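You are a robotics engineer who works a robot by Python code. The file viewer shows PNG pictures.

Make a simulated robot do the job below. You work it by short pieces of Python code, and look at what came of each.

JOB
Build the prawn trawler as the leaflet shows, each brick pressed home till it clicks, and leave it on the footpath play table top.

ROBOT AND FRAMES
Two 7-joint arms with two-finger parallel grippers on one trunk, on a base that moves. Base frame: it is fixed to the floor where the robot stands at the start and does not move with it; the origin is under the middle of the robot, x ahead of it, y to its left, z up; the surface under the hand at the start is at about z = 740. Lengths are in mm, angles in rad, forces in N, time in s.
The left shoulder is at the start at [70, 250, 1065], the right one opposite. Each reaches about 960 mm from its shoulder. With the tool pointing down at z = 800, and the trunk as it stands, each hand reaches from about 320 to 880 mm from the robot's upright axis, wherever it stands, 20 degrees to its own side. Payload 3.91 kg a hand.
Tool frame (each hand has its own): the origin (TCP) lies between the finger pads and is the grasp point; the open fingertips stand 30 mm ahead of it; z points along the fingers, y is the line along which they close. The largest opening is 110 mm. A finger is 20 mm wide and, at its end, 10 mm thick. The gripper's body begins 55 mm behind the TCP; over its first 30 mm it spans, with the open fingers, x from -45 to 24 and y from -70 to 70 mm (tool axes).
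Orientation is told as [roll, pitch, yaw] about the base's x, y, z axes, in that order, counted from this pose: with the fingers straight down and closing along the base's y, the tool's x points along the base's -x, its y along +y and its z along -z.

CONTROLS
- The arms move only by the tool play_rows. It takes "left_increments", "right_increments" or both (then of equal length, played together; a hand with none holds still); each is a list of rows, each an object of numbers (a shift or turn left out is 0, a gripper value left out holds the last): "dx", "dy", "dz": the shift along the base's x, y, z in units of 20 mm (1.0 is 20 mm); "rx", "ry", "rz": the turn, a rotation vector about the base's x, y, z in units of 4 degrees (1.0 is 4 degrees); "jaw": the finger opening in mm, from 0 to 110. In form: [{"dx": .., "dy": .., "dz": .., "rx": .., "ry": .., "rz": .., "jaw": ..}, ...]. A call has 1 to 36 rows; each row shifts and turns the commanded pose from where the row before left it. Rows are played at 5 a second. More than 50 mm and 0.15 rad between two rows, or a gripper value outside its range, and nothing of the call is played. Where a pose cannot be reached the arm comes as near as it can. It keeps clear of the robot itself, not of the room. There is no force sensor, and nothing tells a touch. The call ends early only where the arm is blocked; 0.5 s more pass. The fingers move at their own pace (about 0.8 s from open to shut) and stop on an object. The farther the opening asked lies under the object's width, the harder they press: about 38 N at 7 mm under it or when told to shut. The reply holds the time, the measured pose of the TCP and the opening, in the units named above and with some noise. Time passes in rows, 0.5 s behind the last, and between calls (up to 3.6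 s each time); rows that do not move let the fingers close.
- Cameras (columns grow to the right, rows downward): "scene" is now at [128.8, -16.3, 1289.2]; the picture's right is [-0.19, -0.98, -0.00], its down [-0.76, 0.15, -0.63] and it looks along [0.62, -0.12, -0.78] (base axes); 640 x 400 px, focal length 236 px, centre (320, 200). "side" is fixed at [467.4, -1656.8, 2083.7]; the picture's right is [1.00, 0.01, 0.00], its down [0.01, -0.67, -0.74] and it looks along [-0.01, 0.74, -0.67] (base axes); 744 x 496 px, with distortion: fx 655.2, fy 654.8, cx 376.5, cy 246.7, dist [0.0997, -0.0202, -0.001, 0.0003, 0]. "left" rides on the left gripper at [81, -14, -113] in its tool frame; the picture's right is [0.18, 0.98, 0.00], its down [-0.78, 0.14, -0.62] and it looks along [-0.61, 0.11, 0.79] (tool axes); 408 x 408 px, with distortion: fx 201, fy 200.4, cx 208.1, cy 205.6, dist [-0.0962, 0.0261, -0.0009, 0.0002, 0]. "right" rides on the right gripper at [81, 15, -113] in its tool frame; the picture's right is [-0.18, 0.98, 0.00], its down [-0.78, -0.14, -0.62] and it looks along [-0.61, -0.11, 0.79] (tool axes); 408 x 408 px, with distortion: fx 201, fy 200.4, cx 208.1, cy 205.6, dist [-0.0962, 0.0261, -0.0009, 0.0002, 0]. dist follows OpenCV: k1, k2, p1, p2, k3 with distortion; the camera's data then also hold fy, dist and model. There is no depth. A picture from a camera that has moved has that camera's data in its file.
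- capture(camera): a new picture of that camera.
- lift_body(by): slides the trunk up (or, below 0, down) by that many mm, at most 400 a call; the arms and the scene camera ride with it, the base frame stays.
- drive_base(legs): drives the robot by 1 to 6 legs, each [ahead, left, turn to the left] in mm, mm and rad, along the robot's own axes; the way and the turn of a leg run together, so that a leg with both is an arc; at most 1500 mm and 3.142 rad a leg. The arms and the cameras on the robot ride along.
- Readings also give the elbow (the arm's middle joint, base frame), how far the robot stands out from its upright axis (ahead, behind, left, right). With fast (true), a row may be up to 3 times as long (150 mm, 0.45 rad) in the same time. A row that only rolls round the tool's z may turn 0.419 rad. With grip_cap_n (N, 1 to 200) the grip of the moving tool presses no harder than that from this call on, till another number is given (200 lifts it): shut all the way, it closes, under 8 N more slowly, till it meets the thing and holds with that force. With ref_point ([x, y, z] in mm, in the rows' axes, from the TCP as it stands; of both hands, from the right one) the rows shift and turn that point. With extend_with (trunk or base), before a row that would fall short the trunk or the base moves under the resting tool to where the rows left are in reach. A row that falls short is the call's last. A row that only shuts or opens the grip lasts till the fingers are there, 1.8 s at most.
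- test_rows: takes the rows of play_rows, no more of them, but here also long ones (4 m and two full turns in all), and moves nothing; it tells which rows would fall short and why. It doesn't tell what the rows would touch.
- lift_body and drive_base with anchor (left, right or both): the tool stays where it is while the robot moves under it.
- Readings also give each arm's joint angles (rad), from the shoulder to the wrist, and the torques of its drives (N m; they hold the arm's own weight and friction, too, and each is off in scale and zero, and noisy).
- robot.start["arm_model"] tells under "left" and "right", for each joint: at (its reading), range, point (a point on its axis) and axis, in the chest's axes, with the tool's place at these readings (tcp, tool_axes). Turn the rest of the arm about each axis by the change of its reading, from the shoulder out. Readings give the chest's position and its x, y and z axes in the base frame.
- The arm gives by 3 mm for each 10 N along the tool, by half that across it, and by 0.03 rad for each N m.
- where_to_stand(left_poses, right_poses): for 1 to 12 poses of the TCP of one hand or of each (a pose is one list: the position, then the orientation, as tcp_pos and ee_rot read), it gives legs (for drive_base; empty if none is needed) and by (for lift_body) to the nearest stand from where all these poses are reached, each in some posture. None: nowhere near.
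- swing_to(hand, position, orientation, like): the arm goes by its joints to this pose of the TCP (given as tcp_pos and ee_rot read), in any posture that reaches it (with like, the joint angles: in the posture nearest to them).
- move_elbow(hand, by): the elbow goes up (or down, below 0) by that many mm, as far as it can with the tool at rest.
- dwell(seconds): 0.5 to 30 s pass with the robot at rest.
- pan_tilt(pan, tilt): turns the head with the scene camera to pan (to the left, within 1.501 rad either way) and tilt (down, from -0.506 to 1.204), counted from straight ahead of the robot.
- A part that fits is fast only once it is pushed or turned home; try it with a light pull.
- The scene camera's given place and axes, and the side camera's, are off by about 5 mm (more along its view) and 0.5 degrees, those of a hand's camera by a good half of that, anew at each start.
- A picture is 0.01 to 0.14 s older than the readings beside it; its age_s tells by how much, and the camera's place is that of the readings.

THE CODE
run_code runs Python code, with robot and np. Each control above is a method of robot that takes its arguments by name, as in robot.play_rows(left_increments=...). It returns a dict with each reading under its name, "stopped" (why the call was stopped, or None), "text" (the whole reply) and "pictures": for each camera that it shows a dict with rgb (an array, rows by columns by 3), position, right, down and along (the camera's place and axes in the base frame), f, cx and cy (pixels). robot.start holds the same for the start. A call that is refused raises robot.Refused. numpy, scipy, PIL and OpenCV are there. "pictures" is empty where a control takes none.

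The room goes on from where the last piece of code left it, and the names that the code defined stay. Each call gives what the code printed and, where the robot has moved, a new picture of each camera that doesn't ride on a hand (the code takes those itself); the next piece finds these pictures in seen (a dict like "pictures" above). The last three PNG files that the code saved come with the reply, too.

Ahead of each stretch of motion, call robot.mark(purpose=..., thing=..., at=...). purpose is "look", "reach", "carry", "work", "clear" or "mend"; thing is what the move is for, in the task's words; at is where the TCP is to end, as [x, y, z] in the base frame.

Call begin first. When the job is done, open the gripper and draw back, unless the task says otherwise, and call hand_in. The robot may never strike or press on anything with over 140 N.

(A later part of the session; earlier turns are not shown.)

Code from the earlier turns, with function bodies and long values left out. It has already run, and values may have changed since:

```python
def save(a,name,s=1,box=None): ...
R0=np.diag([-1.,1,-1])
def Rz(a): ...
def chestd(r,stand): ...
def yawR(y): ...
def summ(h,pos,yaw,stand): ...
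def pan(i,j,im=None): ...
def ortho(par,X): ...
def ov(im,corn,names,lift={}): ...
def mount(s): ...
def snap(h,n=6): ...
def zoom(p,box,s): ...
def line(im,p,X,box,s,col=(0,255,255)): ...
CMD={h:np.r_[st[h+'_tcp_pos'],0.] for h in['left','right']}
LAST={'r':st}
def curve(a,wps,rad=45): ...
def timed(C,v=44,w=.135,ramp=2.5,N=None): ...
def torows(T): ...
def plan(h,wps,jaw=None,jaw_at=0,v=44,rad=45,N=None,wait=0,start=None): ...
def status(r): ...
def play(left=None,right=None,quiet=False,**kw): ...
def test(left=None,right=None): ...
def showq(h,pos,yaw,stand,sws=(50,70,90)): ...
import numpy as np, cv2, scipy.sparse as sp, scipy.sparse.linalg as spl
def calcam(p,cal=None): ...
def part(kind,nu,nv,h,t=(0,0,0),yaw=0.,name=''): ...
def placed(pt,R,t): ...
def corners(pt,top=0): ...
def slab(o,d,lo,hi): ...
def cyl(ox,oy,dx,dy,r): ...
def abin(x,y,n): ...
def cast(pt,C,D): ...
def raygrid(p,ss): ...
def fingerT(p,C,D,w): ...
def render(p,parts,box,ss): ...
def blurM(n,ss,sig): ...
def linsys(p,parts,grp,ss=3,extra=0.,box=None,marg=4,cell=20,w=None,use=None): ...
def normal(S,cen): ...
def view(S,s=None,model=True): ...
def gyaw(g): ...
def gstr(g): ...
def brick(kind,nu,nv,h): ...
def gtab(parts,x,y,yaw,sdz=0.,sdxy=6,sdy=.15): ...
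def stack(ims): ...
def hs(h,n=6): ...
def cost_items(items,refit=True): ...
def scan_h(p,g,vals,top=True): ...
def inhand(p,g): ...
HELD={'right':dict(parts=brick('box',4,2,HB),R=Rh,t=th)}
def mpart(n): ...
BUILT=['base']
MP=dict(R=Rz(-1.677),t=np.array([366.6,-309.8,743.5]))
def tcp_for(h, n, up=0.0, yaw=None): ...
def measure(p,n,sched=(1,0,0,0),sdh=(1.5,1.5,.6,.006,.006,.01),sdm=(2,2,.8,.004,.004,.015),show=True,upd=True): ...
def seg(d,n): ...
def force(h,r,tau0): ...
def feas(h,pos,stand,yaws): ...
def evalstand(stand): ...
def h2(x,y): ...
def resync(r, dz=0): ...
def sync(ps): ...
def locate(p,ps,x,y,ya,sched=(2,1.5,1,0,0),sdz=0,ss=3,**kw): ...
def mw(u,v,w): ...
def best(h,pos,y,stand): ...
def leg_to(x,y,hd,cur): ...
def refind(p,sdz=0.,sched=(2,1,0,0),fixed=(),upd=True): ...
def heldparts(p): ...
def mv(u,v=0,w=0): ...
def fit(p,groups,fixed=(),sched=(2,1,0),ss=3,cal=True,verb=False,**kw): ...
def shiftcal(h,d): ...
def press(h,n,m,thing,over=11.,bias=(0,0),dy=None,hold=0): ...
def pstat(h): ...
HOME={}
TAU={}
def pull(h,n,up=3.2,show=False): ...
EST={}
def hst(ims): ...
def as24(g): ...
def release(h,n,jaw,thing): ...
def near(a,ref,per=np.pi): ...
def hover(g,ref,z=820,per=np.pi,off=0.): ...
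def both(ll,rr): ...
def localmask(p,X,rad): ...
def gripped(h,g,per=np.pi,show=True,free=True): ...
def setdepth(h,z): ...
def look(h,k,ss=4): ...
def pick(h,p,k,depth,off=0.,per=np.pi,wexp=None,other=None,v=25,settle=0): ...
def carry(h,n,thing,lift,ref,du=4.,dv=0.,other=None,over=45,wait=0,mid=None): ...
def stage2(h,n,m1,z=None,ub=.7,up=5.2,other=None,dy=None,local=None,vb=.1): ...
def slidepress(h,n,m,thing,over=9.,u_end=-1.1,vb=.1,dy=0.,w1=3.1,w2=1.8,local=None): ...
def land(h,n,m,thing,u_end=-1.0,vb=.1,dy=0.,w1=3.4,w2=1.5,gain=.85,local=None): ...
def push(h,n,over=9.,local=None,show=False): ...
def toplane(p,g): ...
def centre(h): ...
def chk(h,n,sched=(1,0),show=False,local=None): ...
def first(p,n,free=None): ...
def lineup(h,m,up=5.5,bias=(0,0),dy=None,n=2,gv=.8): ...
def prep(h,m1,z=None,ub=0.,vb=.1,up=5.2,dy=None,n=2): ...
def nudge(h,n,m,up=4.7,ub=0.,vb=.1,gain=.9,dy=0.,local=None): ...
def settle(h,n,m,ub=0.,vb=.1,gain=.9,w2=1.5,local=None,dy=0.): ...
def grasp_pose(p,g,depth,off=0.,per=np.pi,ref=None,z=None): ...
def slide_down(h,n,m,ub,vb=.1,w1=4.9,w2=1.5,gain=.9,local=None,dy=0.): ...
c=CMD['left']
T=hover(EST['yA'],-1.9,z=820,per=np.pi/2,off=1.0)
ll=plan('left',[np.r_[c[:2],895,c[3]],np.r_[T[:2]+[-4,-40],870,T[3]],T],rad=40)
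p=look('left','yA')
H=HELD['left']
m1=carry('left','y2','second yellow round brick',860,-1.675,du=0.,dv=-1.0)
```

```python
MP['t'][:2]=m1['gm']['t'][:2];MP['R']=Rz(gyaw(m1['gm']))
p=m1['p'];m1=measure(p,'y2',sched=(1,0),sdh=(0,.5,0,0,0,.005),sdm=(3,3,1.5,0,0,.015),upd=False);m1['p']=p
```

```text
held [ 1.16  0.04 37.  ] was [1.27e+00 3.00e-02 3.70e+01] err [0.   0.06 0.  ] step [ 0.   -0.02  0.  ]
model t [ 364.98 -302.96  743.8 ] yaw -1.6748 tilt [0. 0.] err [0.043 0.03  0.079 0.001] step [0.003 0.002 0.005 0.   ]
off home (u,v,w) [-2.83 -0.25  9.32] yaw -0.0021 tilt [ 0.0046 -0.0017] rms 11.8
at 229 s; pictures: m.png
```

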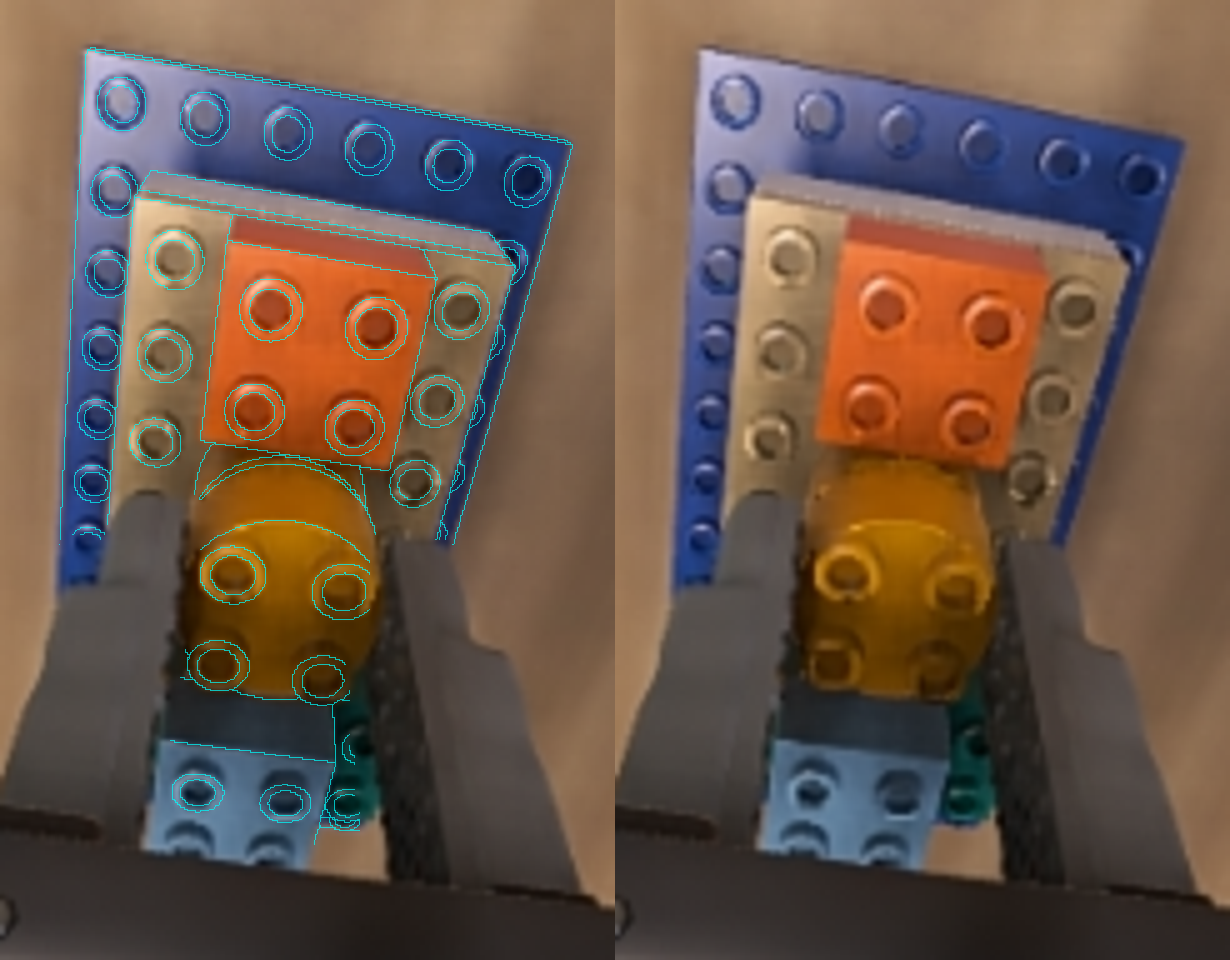

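```python
def meas2(p,n,show=False,sdt=0.,free=False):
    h=p['h'];H=HELD[h]
    gh=dict(parts=H['parts'],R=p['R']@H['R'],t=p['tcp']+p['R']@H['t'],sd=[0]*6)
    gm=dict(parts=[mpart(k) for k in BUILT],R=MP['R'],t=MP['t'],sd=[3,3,2,0,0,.015])
    (gh,gm),S=fit(p,[gh,gm],sched=(3,2,1),ss=3)
    gh['sd']=[1,1,2,0,0,.005] if free else ([0,.5,0,0,0,0] if H.get('fixy') else [.5,.5,0,0,0,.003]);gm['sd']=[3,3,2,sdt,sdt,.015]
    (gh,gm),S=fit(p,[gh,gm],sched=(1,0) if free else (0,),ss=3)
    Rh,th=inhand(p,gh)
    rel=gm['R'].T@(gh['t']-gm['t'])-mpart(n)['t'];per=H.get('per',np.pi);Rr=gm['R'].T@gh['R'];dy=(np.arctan2(Rr[1,0],Rr[0,0])+per/2)%per-per/2
    print('held',th.round(2),'was',H['t'].round(2),'| model',gm['t'].round(2),'%.4f'%gyaw(gm))
    print('off home (u,v,w)',rel.round(2),'yaw %.4f'%dy,'tilt',Rr[:2,2].round(4),'rms %.1f'%S['rms'])
    if show: save(view(S),'m.png')
    return dict(rel=rel,dy=dy,gm=gm,gh=gh,S=S,p=p)
def chk(h,n,sched=None,show=False,local=None):
    m=meas2(hs(h),n,show=show,sdt=.003)
    MP['t'][:2]=(MP['t'][:2]+m['gm']['t'][:2])/2;MP['R']=Rz((gyaw(MP)+gyaw(m['gm']))/2)
    return m
def first(p,n,free=None):
    m=meas2(p,n,show=True,sdt=.003);MP['t'][:2]=m['gm']['t'][:2];MP['R']=Rz(gyaw(m['gm']));return m
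ll=prep('left',m1,ub=0.35,vb=.1,up=5.7,dy=0.);centre('left')
play(left=ll,quiet=True);TAU['left']=np.array(LAST['r']['left_joint torques'])
m2=chk('left','y2',show=True)
```

```text
cam-derived tcp [ 367.15 -274.12  851.3 ] [ 1.0000e-04  7.5000e-03 -1.6895e+00] cmd [ 367.329 -274.769  851.177   -1.686]
held [1.18e+00 3.00e-02 3.70e+01] was [1.16e+00 3.00e-02 3.70e+01] | model [ 363.67 -302.95  743.72] -1.6782
off home (u,v,w) [1.38 0.24 6.53] yaw -0.0012 tilt [ 0.0055 -0.0042] rms 11.9
at 229 s; pictures: scene, side, m.png
```

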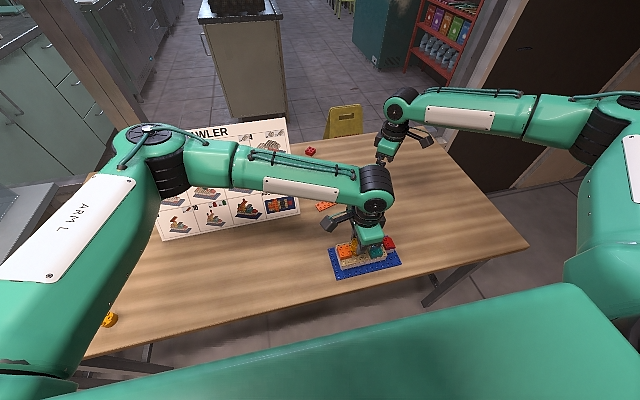

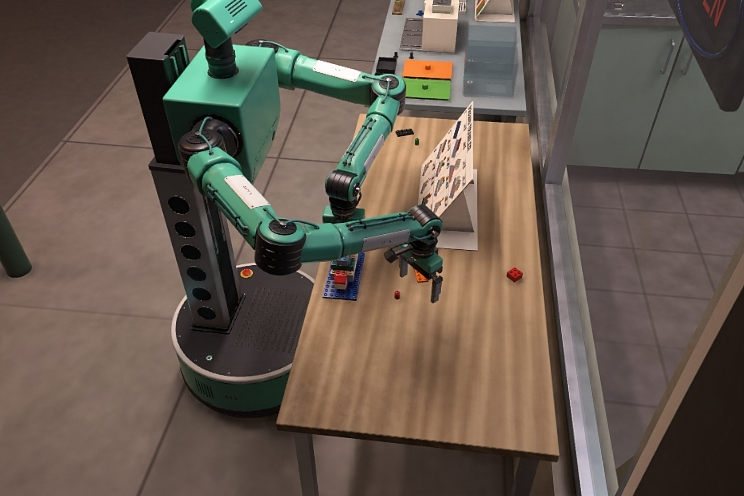

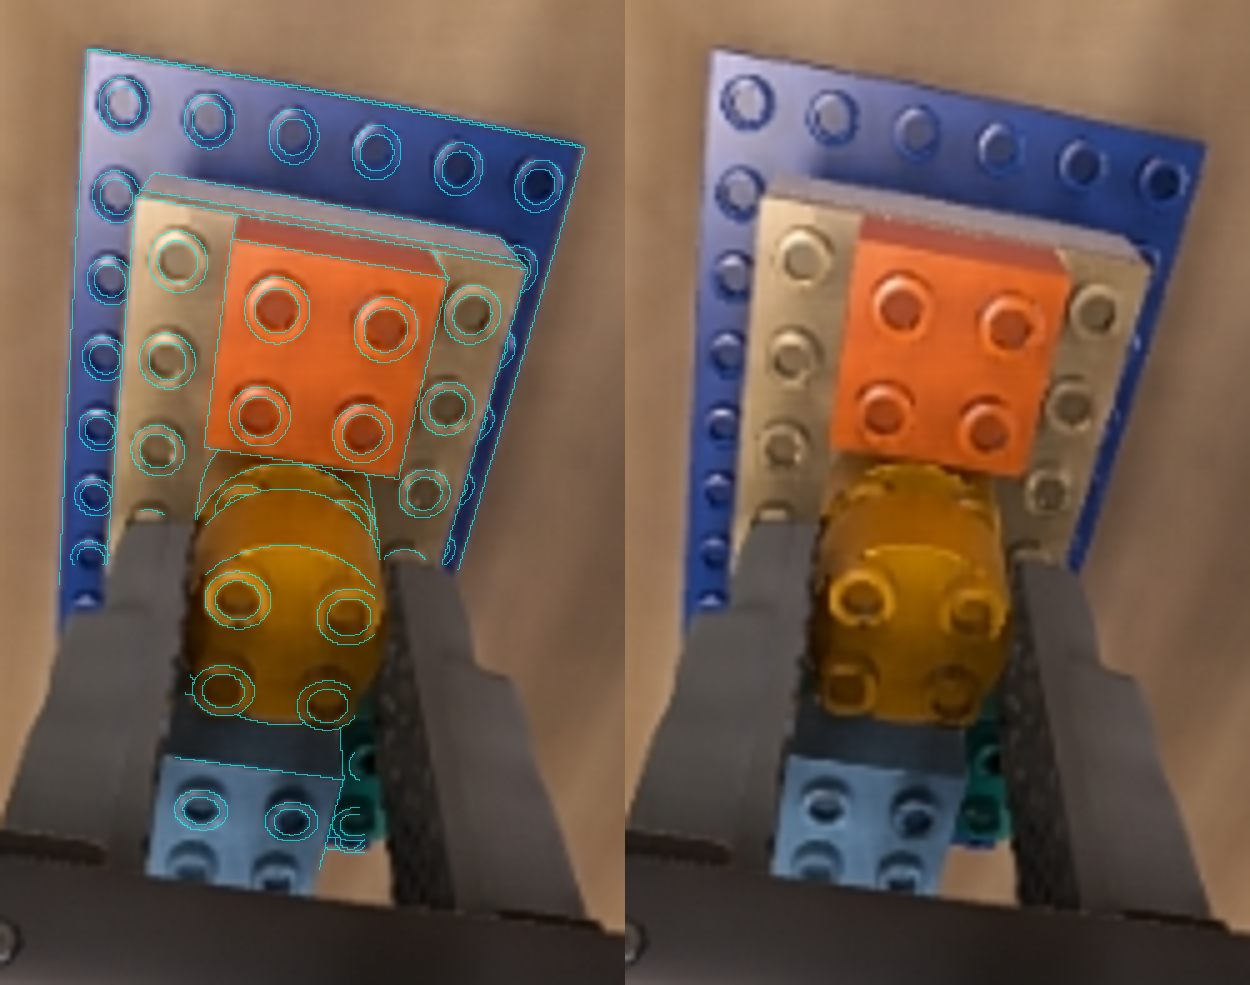

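```python
m3=slide_down('left','y2',m2,ub=0.2,vb=.1,w1=4.7,w2=1.8,gain=1.)
```

```text
left tcp [368.1, -273.4, 848.5] err [0.8 0.2 2.1] above home 3.9 rot [0.001, 0.004, -1.687] w 29.8 F [-0.8  2.8  3.9] t 230.5
cam-derived tcp [ 367.72 -272.94  849.22] [-5.0000e-04  7.1000e-03 -1.6877e+00] cmd [ 367.319 -273.579  846.443   -1.686]
held [1.23e+00 2.00e-02 3.70e+01] was [1.16e+00 3.00e-02 3.70e+01] | model [ 364.24 -303.06  744.8 ] -1.6766
off home (u,v,w) [0.07 0.14 3.37] yaw -0.0009 tilt [ 0.0051 -0.0033] rms 11.9
at 230 s; pictures: scene, side
```

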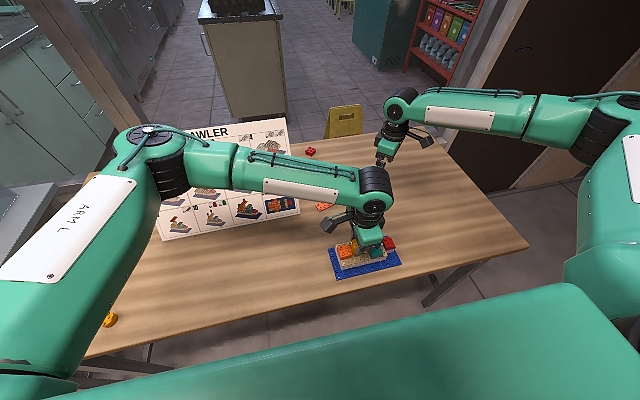

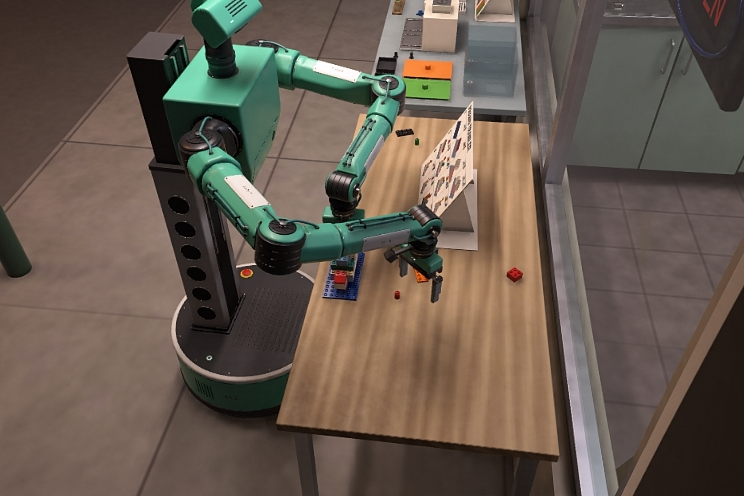

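```python
robot.mark(purpose='work',thing='second yellow round brick',at=[float(x) for x in np.r_[CMD['left'][:2],HOME['left']]])
m4=push('left','y2',over=7,show=True)
if m4['rel'][2]<0.8: m5=pull('left','y2',up=2.4)
```

```text
left tcp [369.6, -272.9, 847.4] err [2.3 0.7 9.8] above home 2.8 rot [0.004, 0.001, -1.688] w 29.8 F [-0.5  0.9 17.1] t 231.2
cam-derived tcp [ 367.51 -273.05  845.39] [ 0.0027  0.0031 -1.6891] cmd [ 367.319 -273.579  837.643   -1.686]
held [1.21e+00 2.00e-02 3.70e+01] was [1.16e+00 3.00e-02 3.70e+01] | model [ 364.25 -303.44  744.2 ] -1.6778
off home (u,v,w) [0.06 0.11 0.17] yaw -0.0012 tilt [ 0.0022 -0.0044] rms 12.0
left tcp [369.2, -271.8, 847.7] err [1.9 1.8 0.7] above home 3.1 rot [-0.002, 0.004, -1.687] w 29.8 F [-0.9  2.4 -0.9] t 232.1
cam-derived tcp [ 368.28 -271.72  846.94] [-1.6000e-03  5.5000e-03 -1.6877e+00] cmd [ 367.319 -273.579  847.043   -1.686]
held [ 1.27  0.22 37.  ] was [1.16e+00 3.00e-02 3.70e+01] err [0.07 0.06 0.  ] step [-0.01 -0.01  0.  ]
model t [ 364.71 -301.81  745.63] yaw -1.6766 tilt [ 0.0031 -0.0041] err [0.054 0.037 0.093 0.001] step [-0.001 -0.001 -0.002 -0.   ]
off home (u,v,w) [-0.01  0.32  0.2 ] yaw 0.0045 tilt [ 0.0016 -0.0033] rms 11.6
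at 232 s; pictures: scene, side, m.png
```

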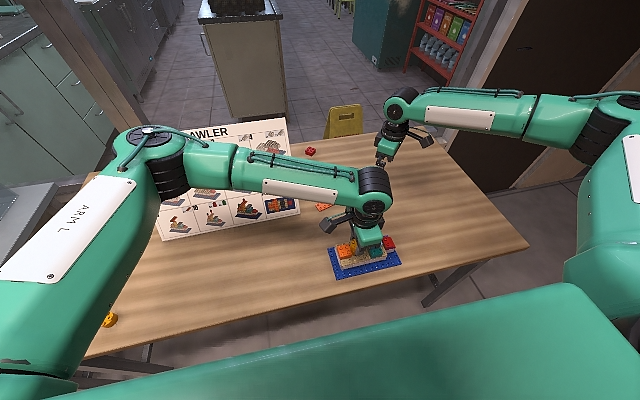

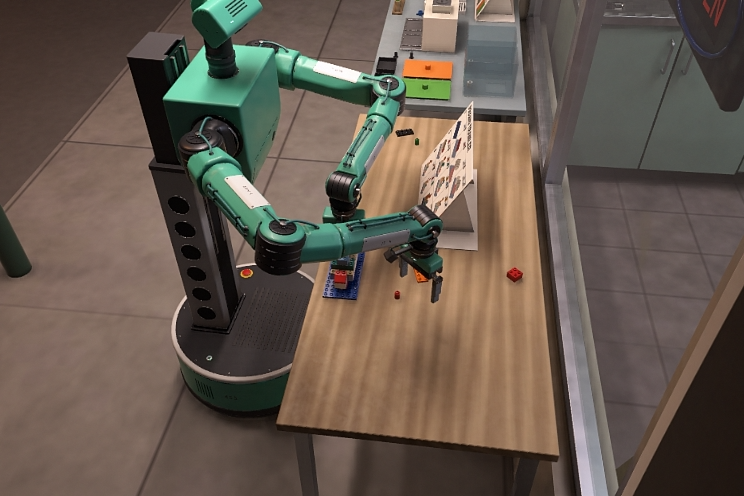

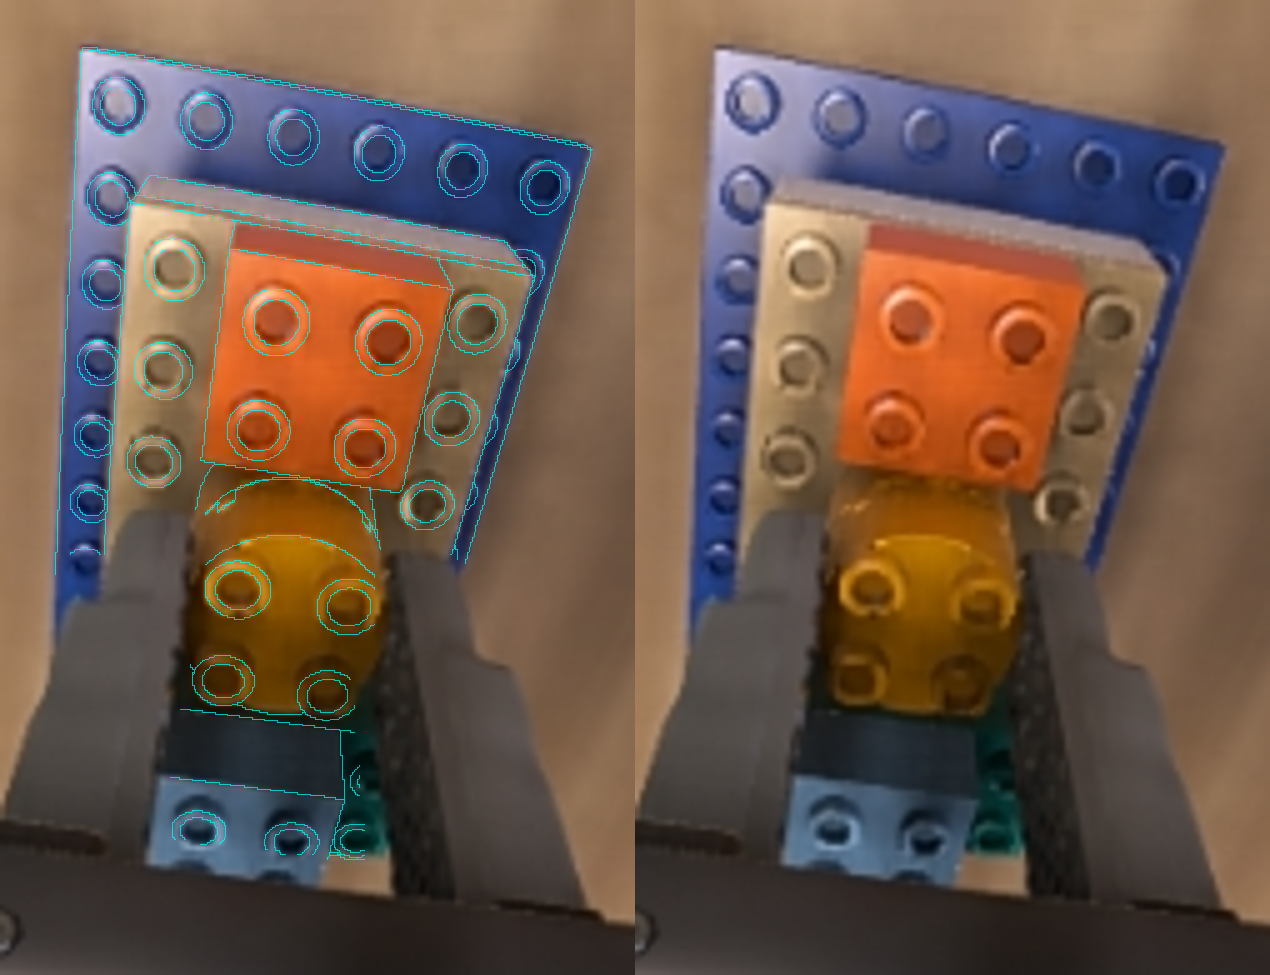

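```python
release('left','y2',56,'second yellow round brick')
c=CMD['left'];T=hover(EST['yB'],-1.4,z=820,per=np.pi/2,off=1.0);print(T)
robot.mark(purpose='reach',thing='third yellow round brick',at=[float(T[0]),float(T[1]),774.])
ll=plan('left',[np.r_[c[:2],895,c[3]],np.r_[T[:2]+[-4,-40],870,T[3]],T],rad=40)
both(ll,None)
p=look('left','yB');EST['yB']=toplane(p,EST['yB']);print(EST['yB']['t'])
```

```text
[421.67475837 348.92745865 820.          -1.01648481]
every row is in reach 18 0
left tcp [423.9, 350.4, 820.2] err [2.2 1.5 0.2] rot [-0.001, 0.002, -1.017] w 56.2 q [ 1.48  1.62 -1.9   2.22  1.31 -1.24 -0.21] elb [ 167.  586. 1137.]
right tcp [570.9, -457.3, 879.3] err [ 0.9  2.7 -0.7] rot [0.004, 0.009, 0.695] w 110.0 q [ 1.62  0.87 -1.83  1.6   1.6  -1.35 -0.13] elb [ 259. -637. 1148.]
t 238.2 chest [3.3, -46.0, 1145.1] base [-0.1, -46.2, -0.15] stopped None
cam-derived tcp [423.49 350.34 821.26] [ 0.      0.003  -1.0169] cmd [421.675 348.927 820.     -1.016]
t [421.28 349.01 738.49] yaw 0.5661 tilt [0. 0.] err [0.171 0.195 0.549 0.005] step [ 0.003  0.005  0.018 -0.   ] rms 9.7
[421.32714716 348.94727823 738.32799475]
at 238 s; pictures: scene, side, b.png
```

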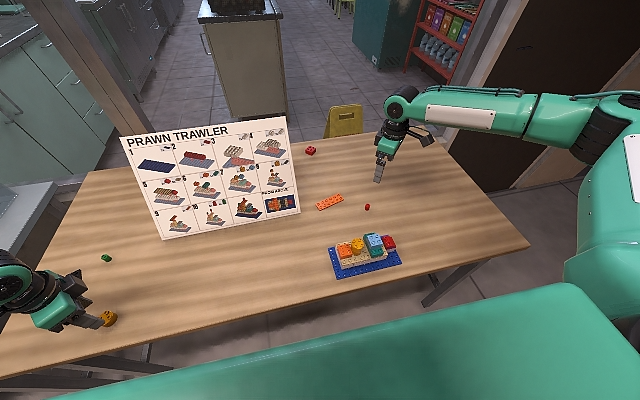

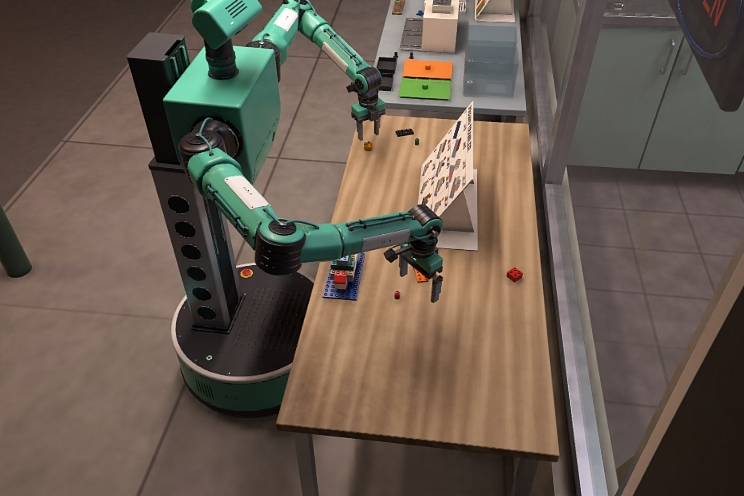

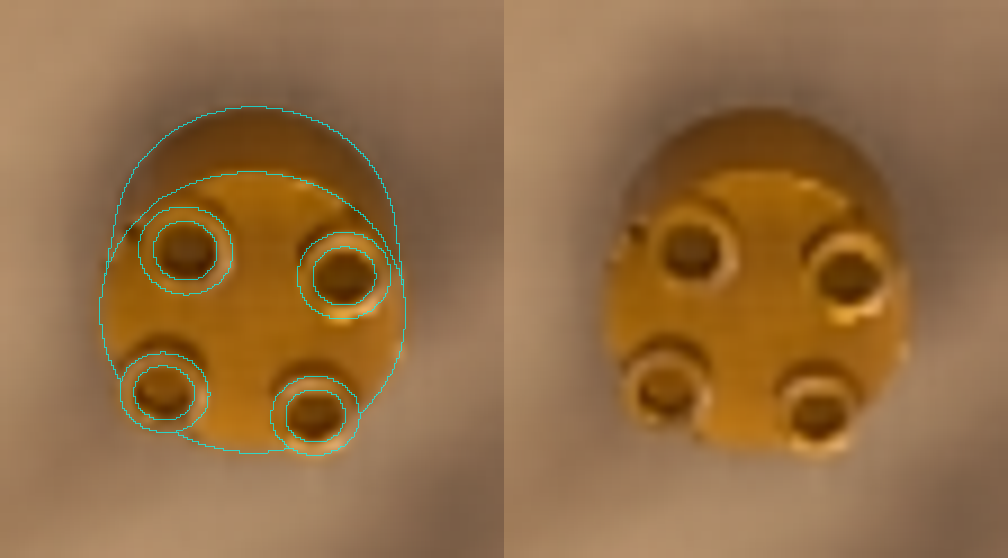

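```python
pg=pick('left',p,'yB',37.,off=1.0,per=np.pi/2,wexp=30.2,settle=1)
H=HELD['left'];setdepth('left',H['kin']-0.6);centre('left')
print(H['t'],np.arctan2(*(R0@H['R'])[1::-1,0]))
assert abs(H['t'][0]-1)<3
m1=carry('left','y3','third yellow round brick',870,-1.675,du=1.,dv=-1.0,over=40)
```

```text
[422.06965911 348.13415683 774.8         -1.00467443]
left tcp [422.5, 348.4, 775.3] err [0.4 0.3 0.5] above home 0.5 rot [-0.003, 0.003, -1.008] w 30.0 F [ 4.8 -2.3 -9.8] t 240.1
cam-derived tcp [421.89 349.34 775.09] [-0.0024  0.0047 -1.008 ] cmd [422.07  348.134 774.8    -1.005]
in hand [ 0.06  0.05 36.91] kinematic depth 37.39 yaw 1.5633 t [421.74 349.51 738.18] yaw 0.5553 tilt [0. 0.] err [0.195 0.228 0.467 0.005] step [ 0.005 -0.007 -0.015  0.   ] rms 11.1
[1.27914883e-01 3.00000000e-02 3.67937611e+01] 1.563283743572013
hover [ 366.95040933 -270.99868192  873.79376105   -1.66909365]
every row is in reach 20 0
left tcp [369.4, -269.4, 876.5] err [2.4 1.6 2.7] rot [-0.006, 0.001, -1.673] w 30.0 q [ 1.53 -0.09 -1.74  1.72  1.51 -1.41  0.29] elb [ 492.   76. 1121.]
right tcp [570.3, -459.1, 879.4] err [ 0.3  0.9 -0.6] rot [0.004, 0.007, 0.695] w 110.0 q [ 1.62  0.87 -1.84  1.6   1.6  -1.35 -0.13] elb [ 256. -635. 1154.]
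t 245.1 chest [1.9, -47.8, 1146.1] base [-0.1, -46.2, -0.15] stopped None
cam-derived tcp [ 368.65 -268.78  875.85] [-0.0055  0.0022 -1.6761] cmd [ 366.95  -270.999  873.794   -1.669]
held [-1.000e-02  4.000e-02  3.679e+01] was [1.300e-01 3.000e-02 3.679e+01] | model [ 364.54 -302.62  743.95] -1.6785
off home (u,v,w) [-2.16 -0.03 11.91] yaw -0.0052 tilt [-0.0027 -0.0003] rms 12.8
at 245 s; pictures: scene, side, g.png, m.png
```

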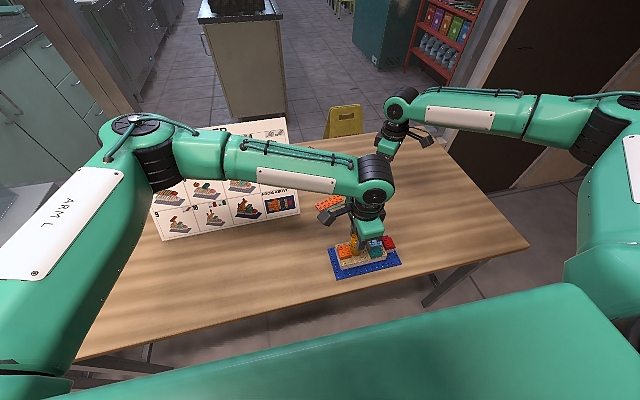

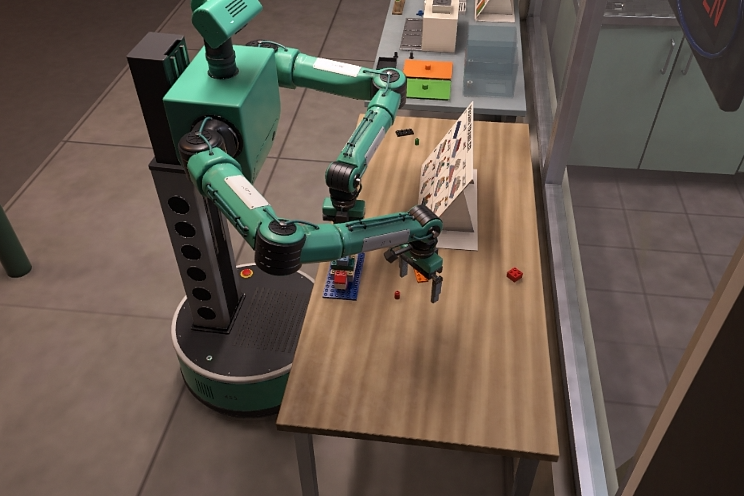

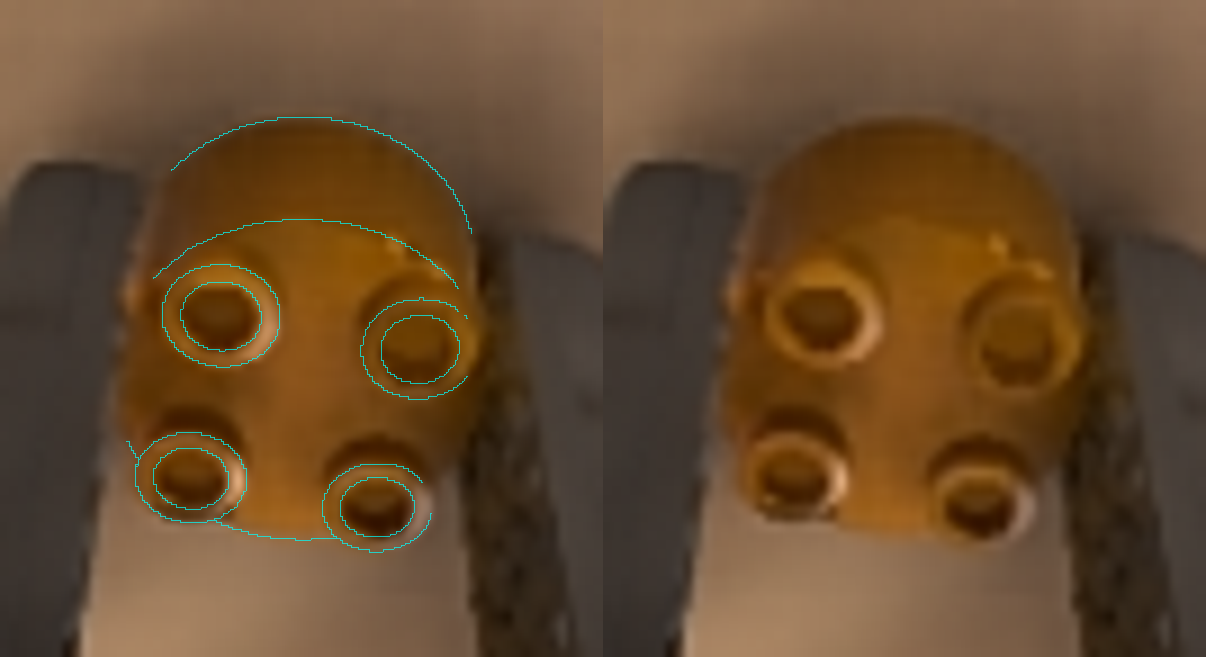

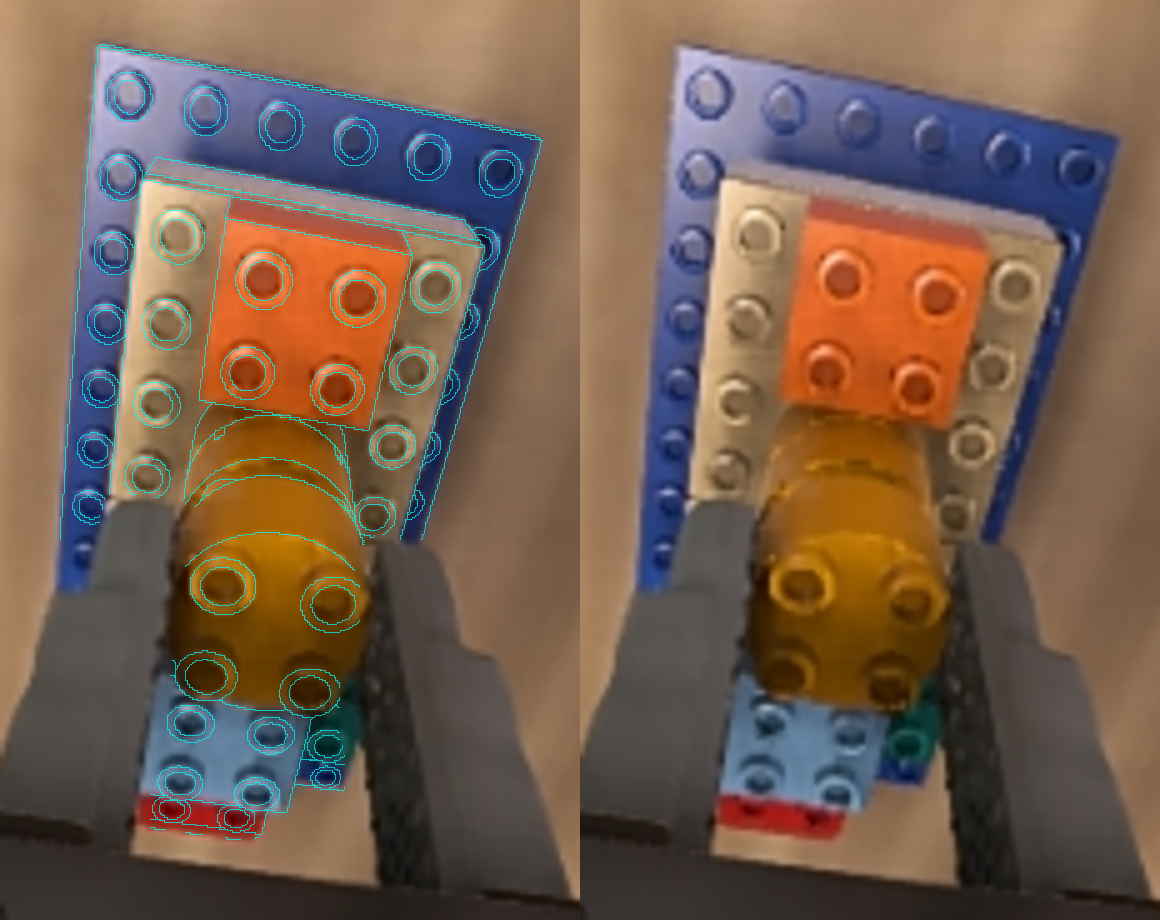

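```python
ll=prep('left',m1,ub=-0.1,vb=.1,up=5.7,dy=0.);centre('left')
play(left=ll,quiet=True);TAU['left']=np.array(LAST['r']['left_joint torques'])
m2=chk('left','y3',show=False)
```

```text
cam-derived tcp [ 368.08 -271.91  869.23] [-0.0053  0.0036 -1.6749] cmd [ 366.829 -273.062  867.588   -1.669]
held [3.000e-02 3.000e-02 3.679e+01] was [-1.000e-02  3.000e-02  3.679e+01] | model [ 364.75 -303.36  744.18] -1.6772
off home (u,v,w) [ 0.09 -0.39  5.01] yaw -0.0052 tilt [-0.0025  0.0006] rms 12.3
at 246 s; pictures: scene, side
```

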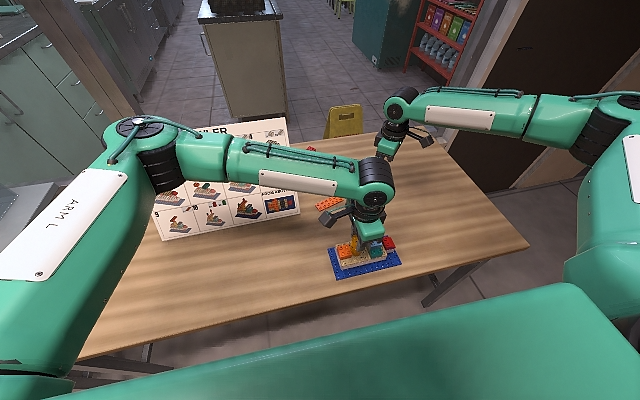

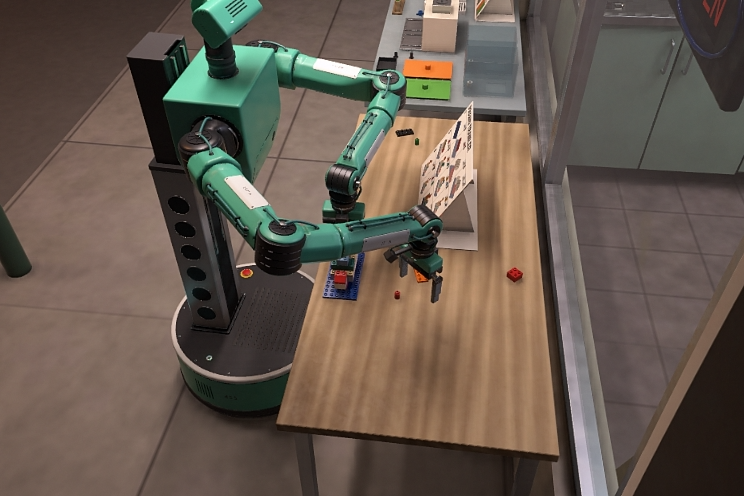

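```python
m3=slide_down('left','y3',m2,ub=0.15,vb=.15,w1=4.7,w2=1.8,gain=1.)
```

```text
left tcp [368.4, -270.7, 867.5] err [1.  2.5 3.1] above home 4.9 rot [-0.004, 0.003, -1.673] w 30.0 F [ 0.6 -1.8  5. ] t 246.8
cam-derived tcp [ 366.91 -272.48  867.96] [-0.0055  0.002  -1.6741] cmd [ 367.363 -273.182  864.376   -1.669]
held [5.000e-02 2.000e-02 3.679e+01] was [-1.000e-02  3.000e-02  3.679e+01] | model [ 363.05 -303.87  744.63] -1.6749
off home (u,v,w) [0.33 0.1  3.36] yaw -0.0067 tilt [-0.0019 -0.0005] rms 12.2
at 247 s; pictures: scene, side
```

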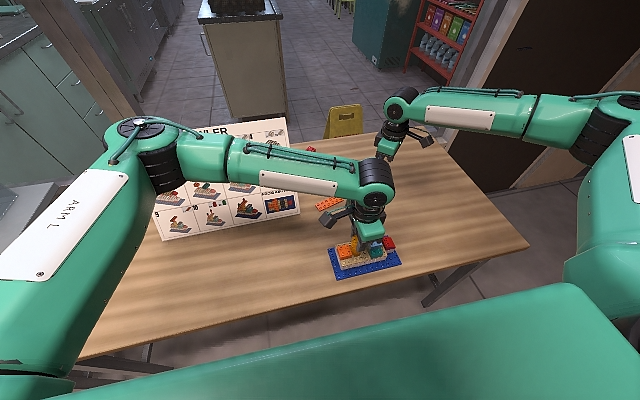

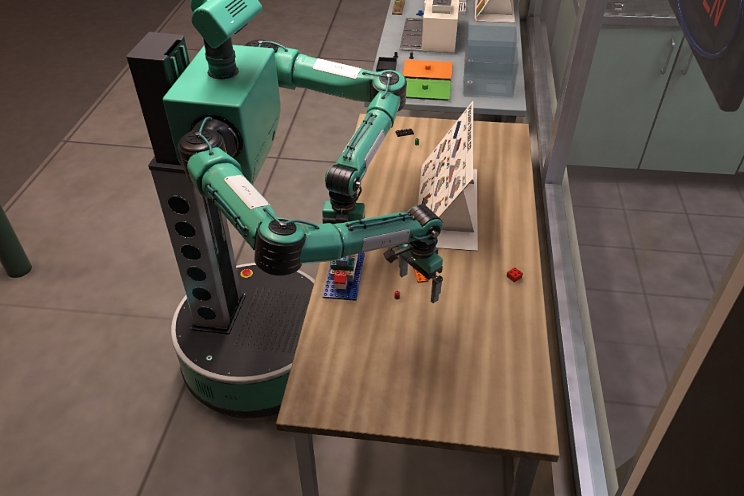

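```python
robot.mark(purpose='work',thing='third yellow round brick',at=[float(x) for x in np.r_[CMD['left'][:2],HOME['left']]])
m4=push('left','y3',over=7,show=True)
if m4['rel'][2]<0.8: m5=pull('left','y3',up=2.4)
```

```text
left tcp [368.3, -271.2, 863.8] err [0.9 2.  8.2] above home 1.2 rot [0.0, -0.001, -1.672] w 30.0 F [-1.2 -0.2 21.6] t 247.7
cam-derived tcp [ 368.25 -271.08  864.87] [-6.0000e-04 -1.0000e-03 -1.6738e+00] cmd [ 367.363 -273.182  855.576   -1.669]
held [-0.11  0.04 36.79] was [-1.000e-02  3.000e-02  3.679e+01] | model [ 364.57 -302.63  744.71] -1.6745
off home (u,v,w) [0.47 0.16 0.2 ] yaw -0.0069 tilt [-0.0047 -0.0049] rms 11.8
left tcp [369.0, -271.6, 865.9] err [1.6 1.6 0.9] above home 3.3 rot [-0.001, 0.004, -1.671] w 30.0 F [-0.   1.3 -3.2] t 248.6
cam-derived tcp [ 368.35 -271.36  865.36] [-1.5000e-03  2.7000e-03 -1.6742e+00] cmd [ 367.363 -273.182  864.976   -1.669]
held [-2.000e-02  1.200e-01  3.679e+01] was [-1.000e-02  3.000e-02  3.679e+01] err [0.07 0.06 0.  ] step [-0.01 -0.   -0.  ]
model t [ 364.47 -302.47  745.07] yaw -1.6758 tilt [ 0.0052 -0.0027] err [0.059 0.043 0.098 0.001] step [ 0.001  0.001 -0.002  0.   ]
off home (u,v,w) [0.4  0.21 0.24] yaw -0.0057 tilt [-0.0042 -0.0064] rms 12.5
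at 249 s; pictures: scene, side, m.png
```

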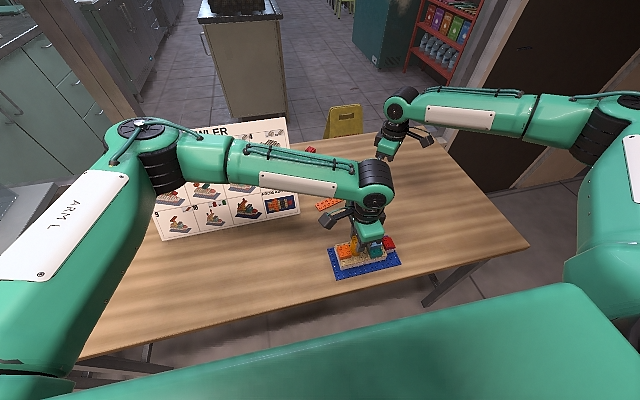

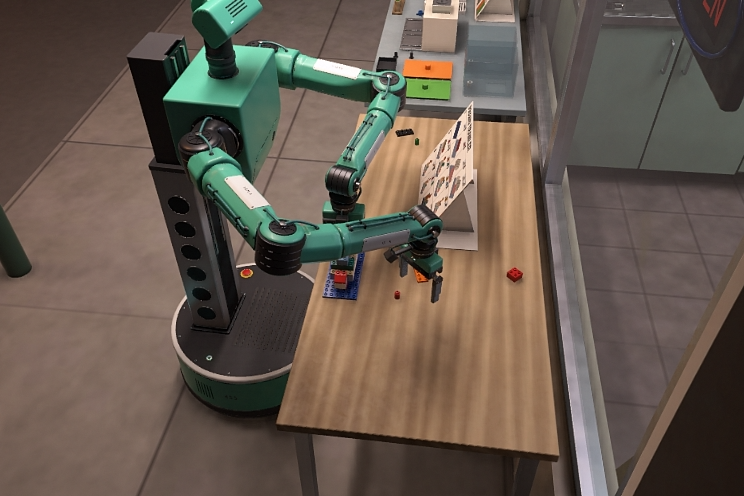

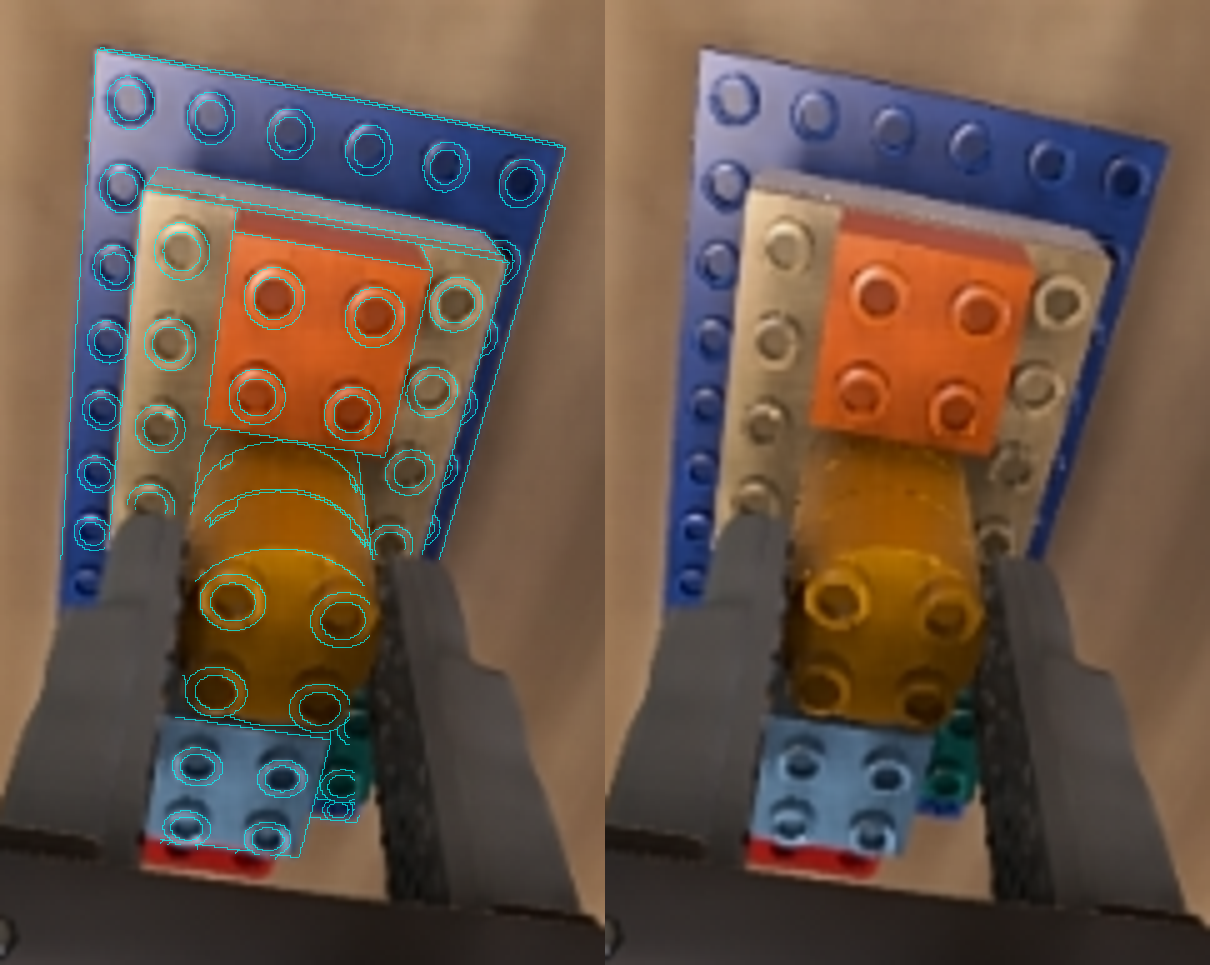

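```python
release('left','y3',56,'third yellow round brick')
c=CMD['left'];T=hover(EST['blk'],-1.4,z=815,per=np.pi,off=1.0);print(T)
robot.mark(purpose='reach',thing='black 2x4 plate',at=[float(T[0]),float(T[1]),771.])
ll=plan('left',[np.r_[c[:2],915,c[3]],np.r_[T[:2]+[-10,-40],870,T[3]],T],rad=40,jaw=84,jaw_at=6)
both(ll,None)
p=look('left','blk');print(EST['blk']['t'],toplane(p,EST['blk'])['t'])
```

```text
[557.13020523 454.47163874 815.          -1.30070347]
every row is in reach 21 0
left tcp [558.2, 455.2, 812.9] err [ 1.1  0.7 -2.1] rot [0.001, 0.001, -1.3] w 84.0 q [ 1.46  1.46 -1.82  1.7   1.51 -1.21 -0.9 ] elb [ 230.  574. 1132.]
right tcp [570.0, -458.1, 880.7] err [0.  1.9 0.7] rot [0.004, 0.009, 0.695] w 110.0 q [ 1.62  0.87 -1.84  1.6   1.6  -1.35 -0.13] elb [ 259. -635. 1155.]
t 255.0 chest [2.6, -46.6, 1147.0] base [-0.1, -46.2, -0.15] stopped None
cam-derived tcp [556.5  456.51 813.51] [ 9.0000e-04 -1.2000e-03 -1.3011e+00] cmd [557.13  454.472 815.     -1.301]
t [556.   453.62 736.86] yaw -1.2982 tilt [ 0. -0.] err [0.043 0.083 0.177 0.001] step [ 0.011 -0.002  0.006 -0.001] rms 7.8
[556.00368833 453.619282   736.85699121] [555.76191249 454.15831867 738.10331548]
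at 255 s; pictures: scene, side, b.png
```

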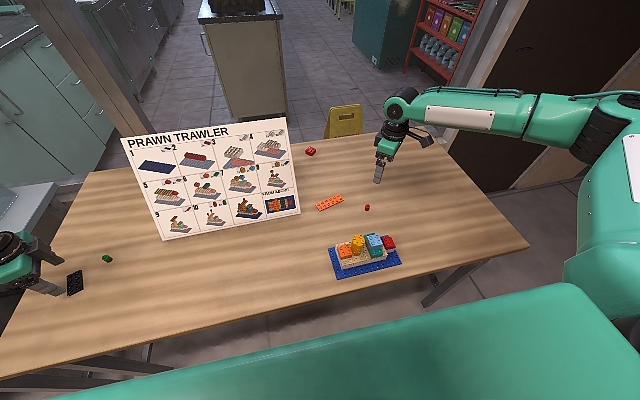

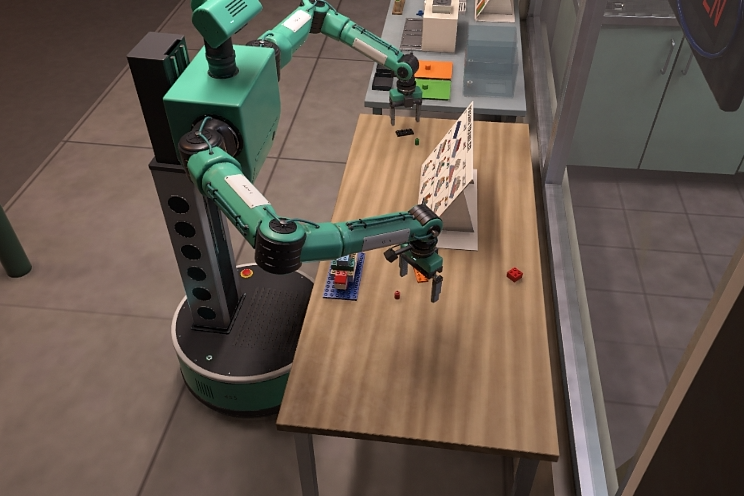

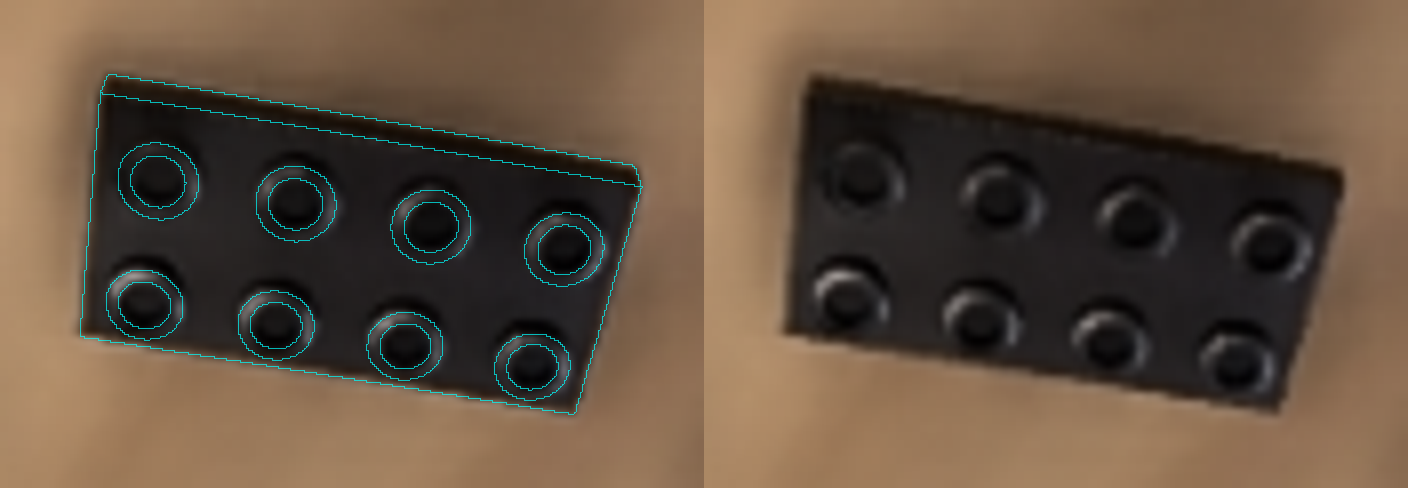

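```python
pg=pick('left',p,'blk',33.8,off=1.0,per=np.pi,settle=1)
```

```text
[557.12221856 452.00310929 771.6         -1.29820404]
left tcp [559.8, 452.8, 772.4] err [2.7 0.8 0.8] above home 0.8 rot [-0.005, 0.004, -1.299] w 62.8 F [-1.4  1.   0.5] t 257.2
cam-derived tcp [557.33 453.41 771.89] [-3.500e-03  7.000e-04 -1.303e+00] cmd [557.122 452.003 771.6    -1.298]
in hand [ 1.800e-01 -3.000e-02  3.484e+01] kinematic depth 34.35 yaw 0.0044 t [557.13 453.57 737.05] yaw -1.2986 tilt [ 0. -0.] err [0.056 0.087 0.155 0.001] step [ 0.003 -0.013 -0.022 -0.   ] rms 6.8
at 257 s; pictures: scene, side, g.png
```

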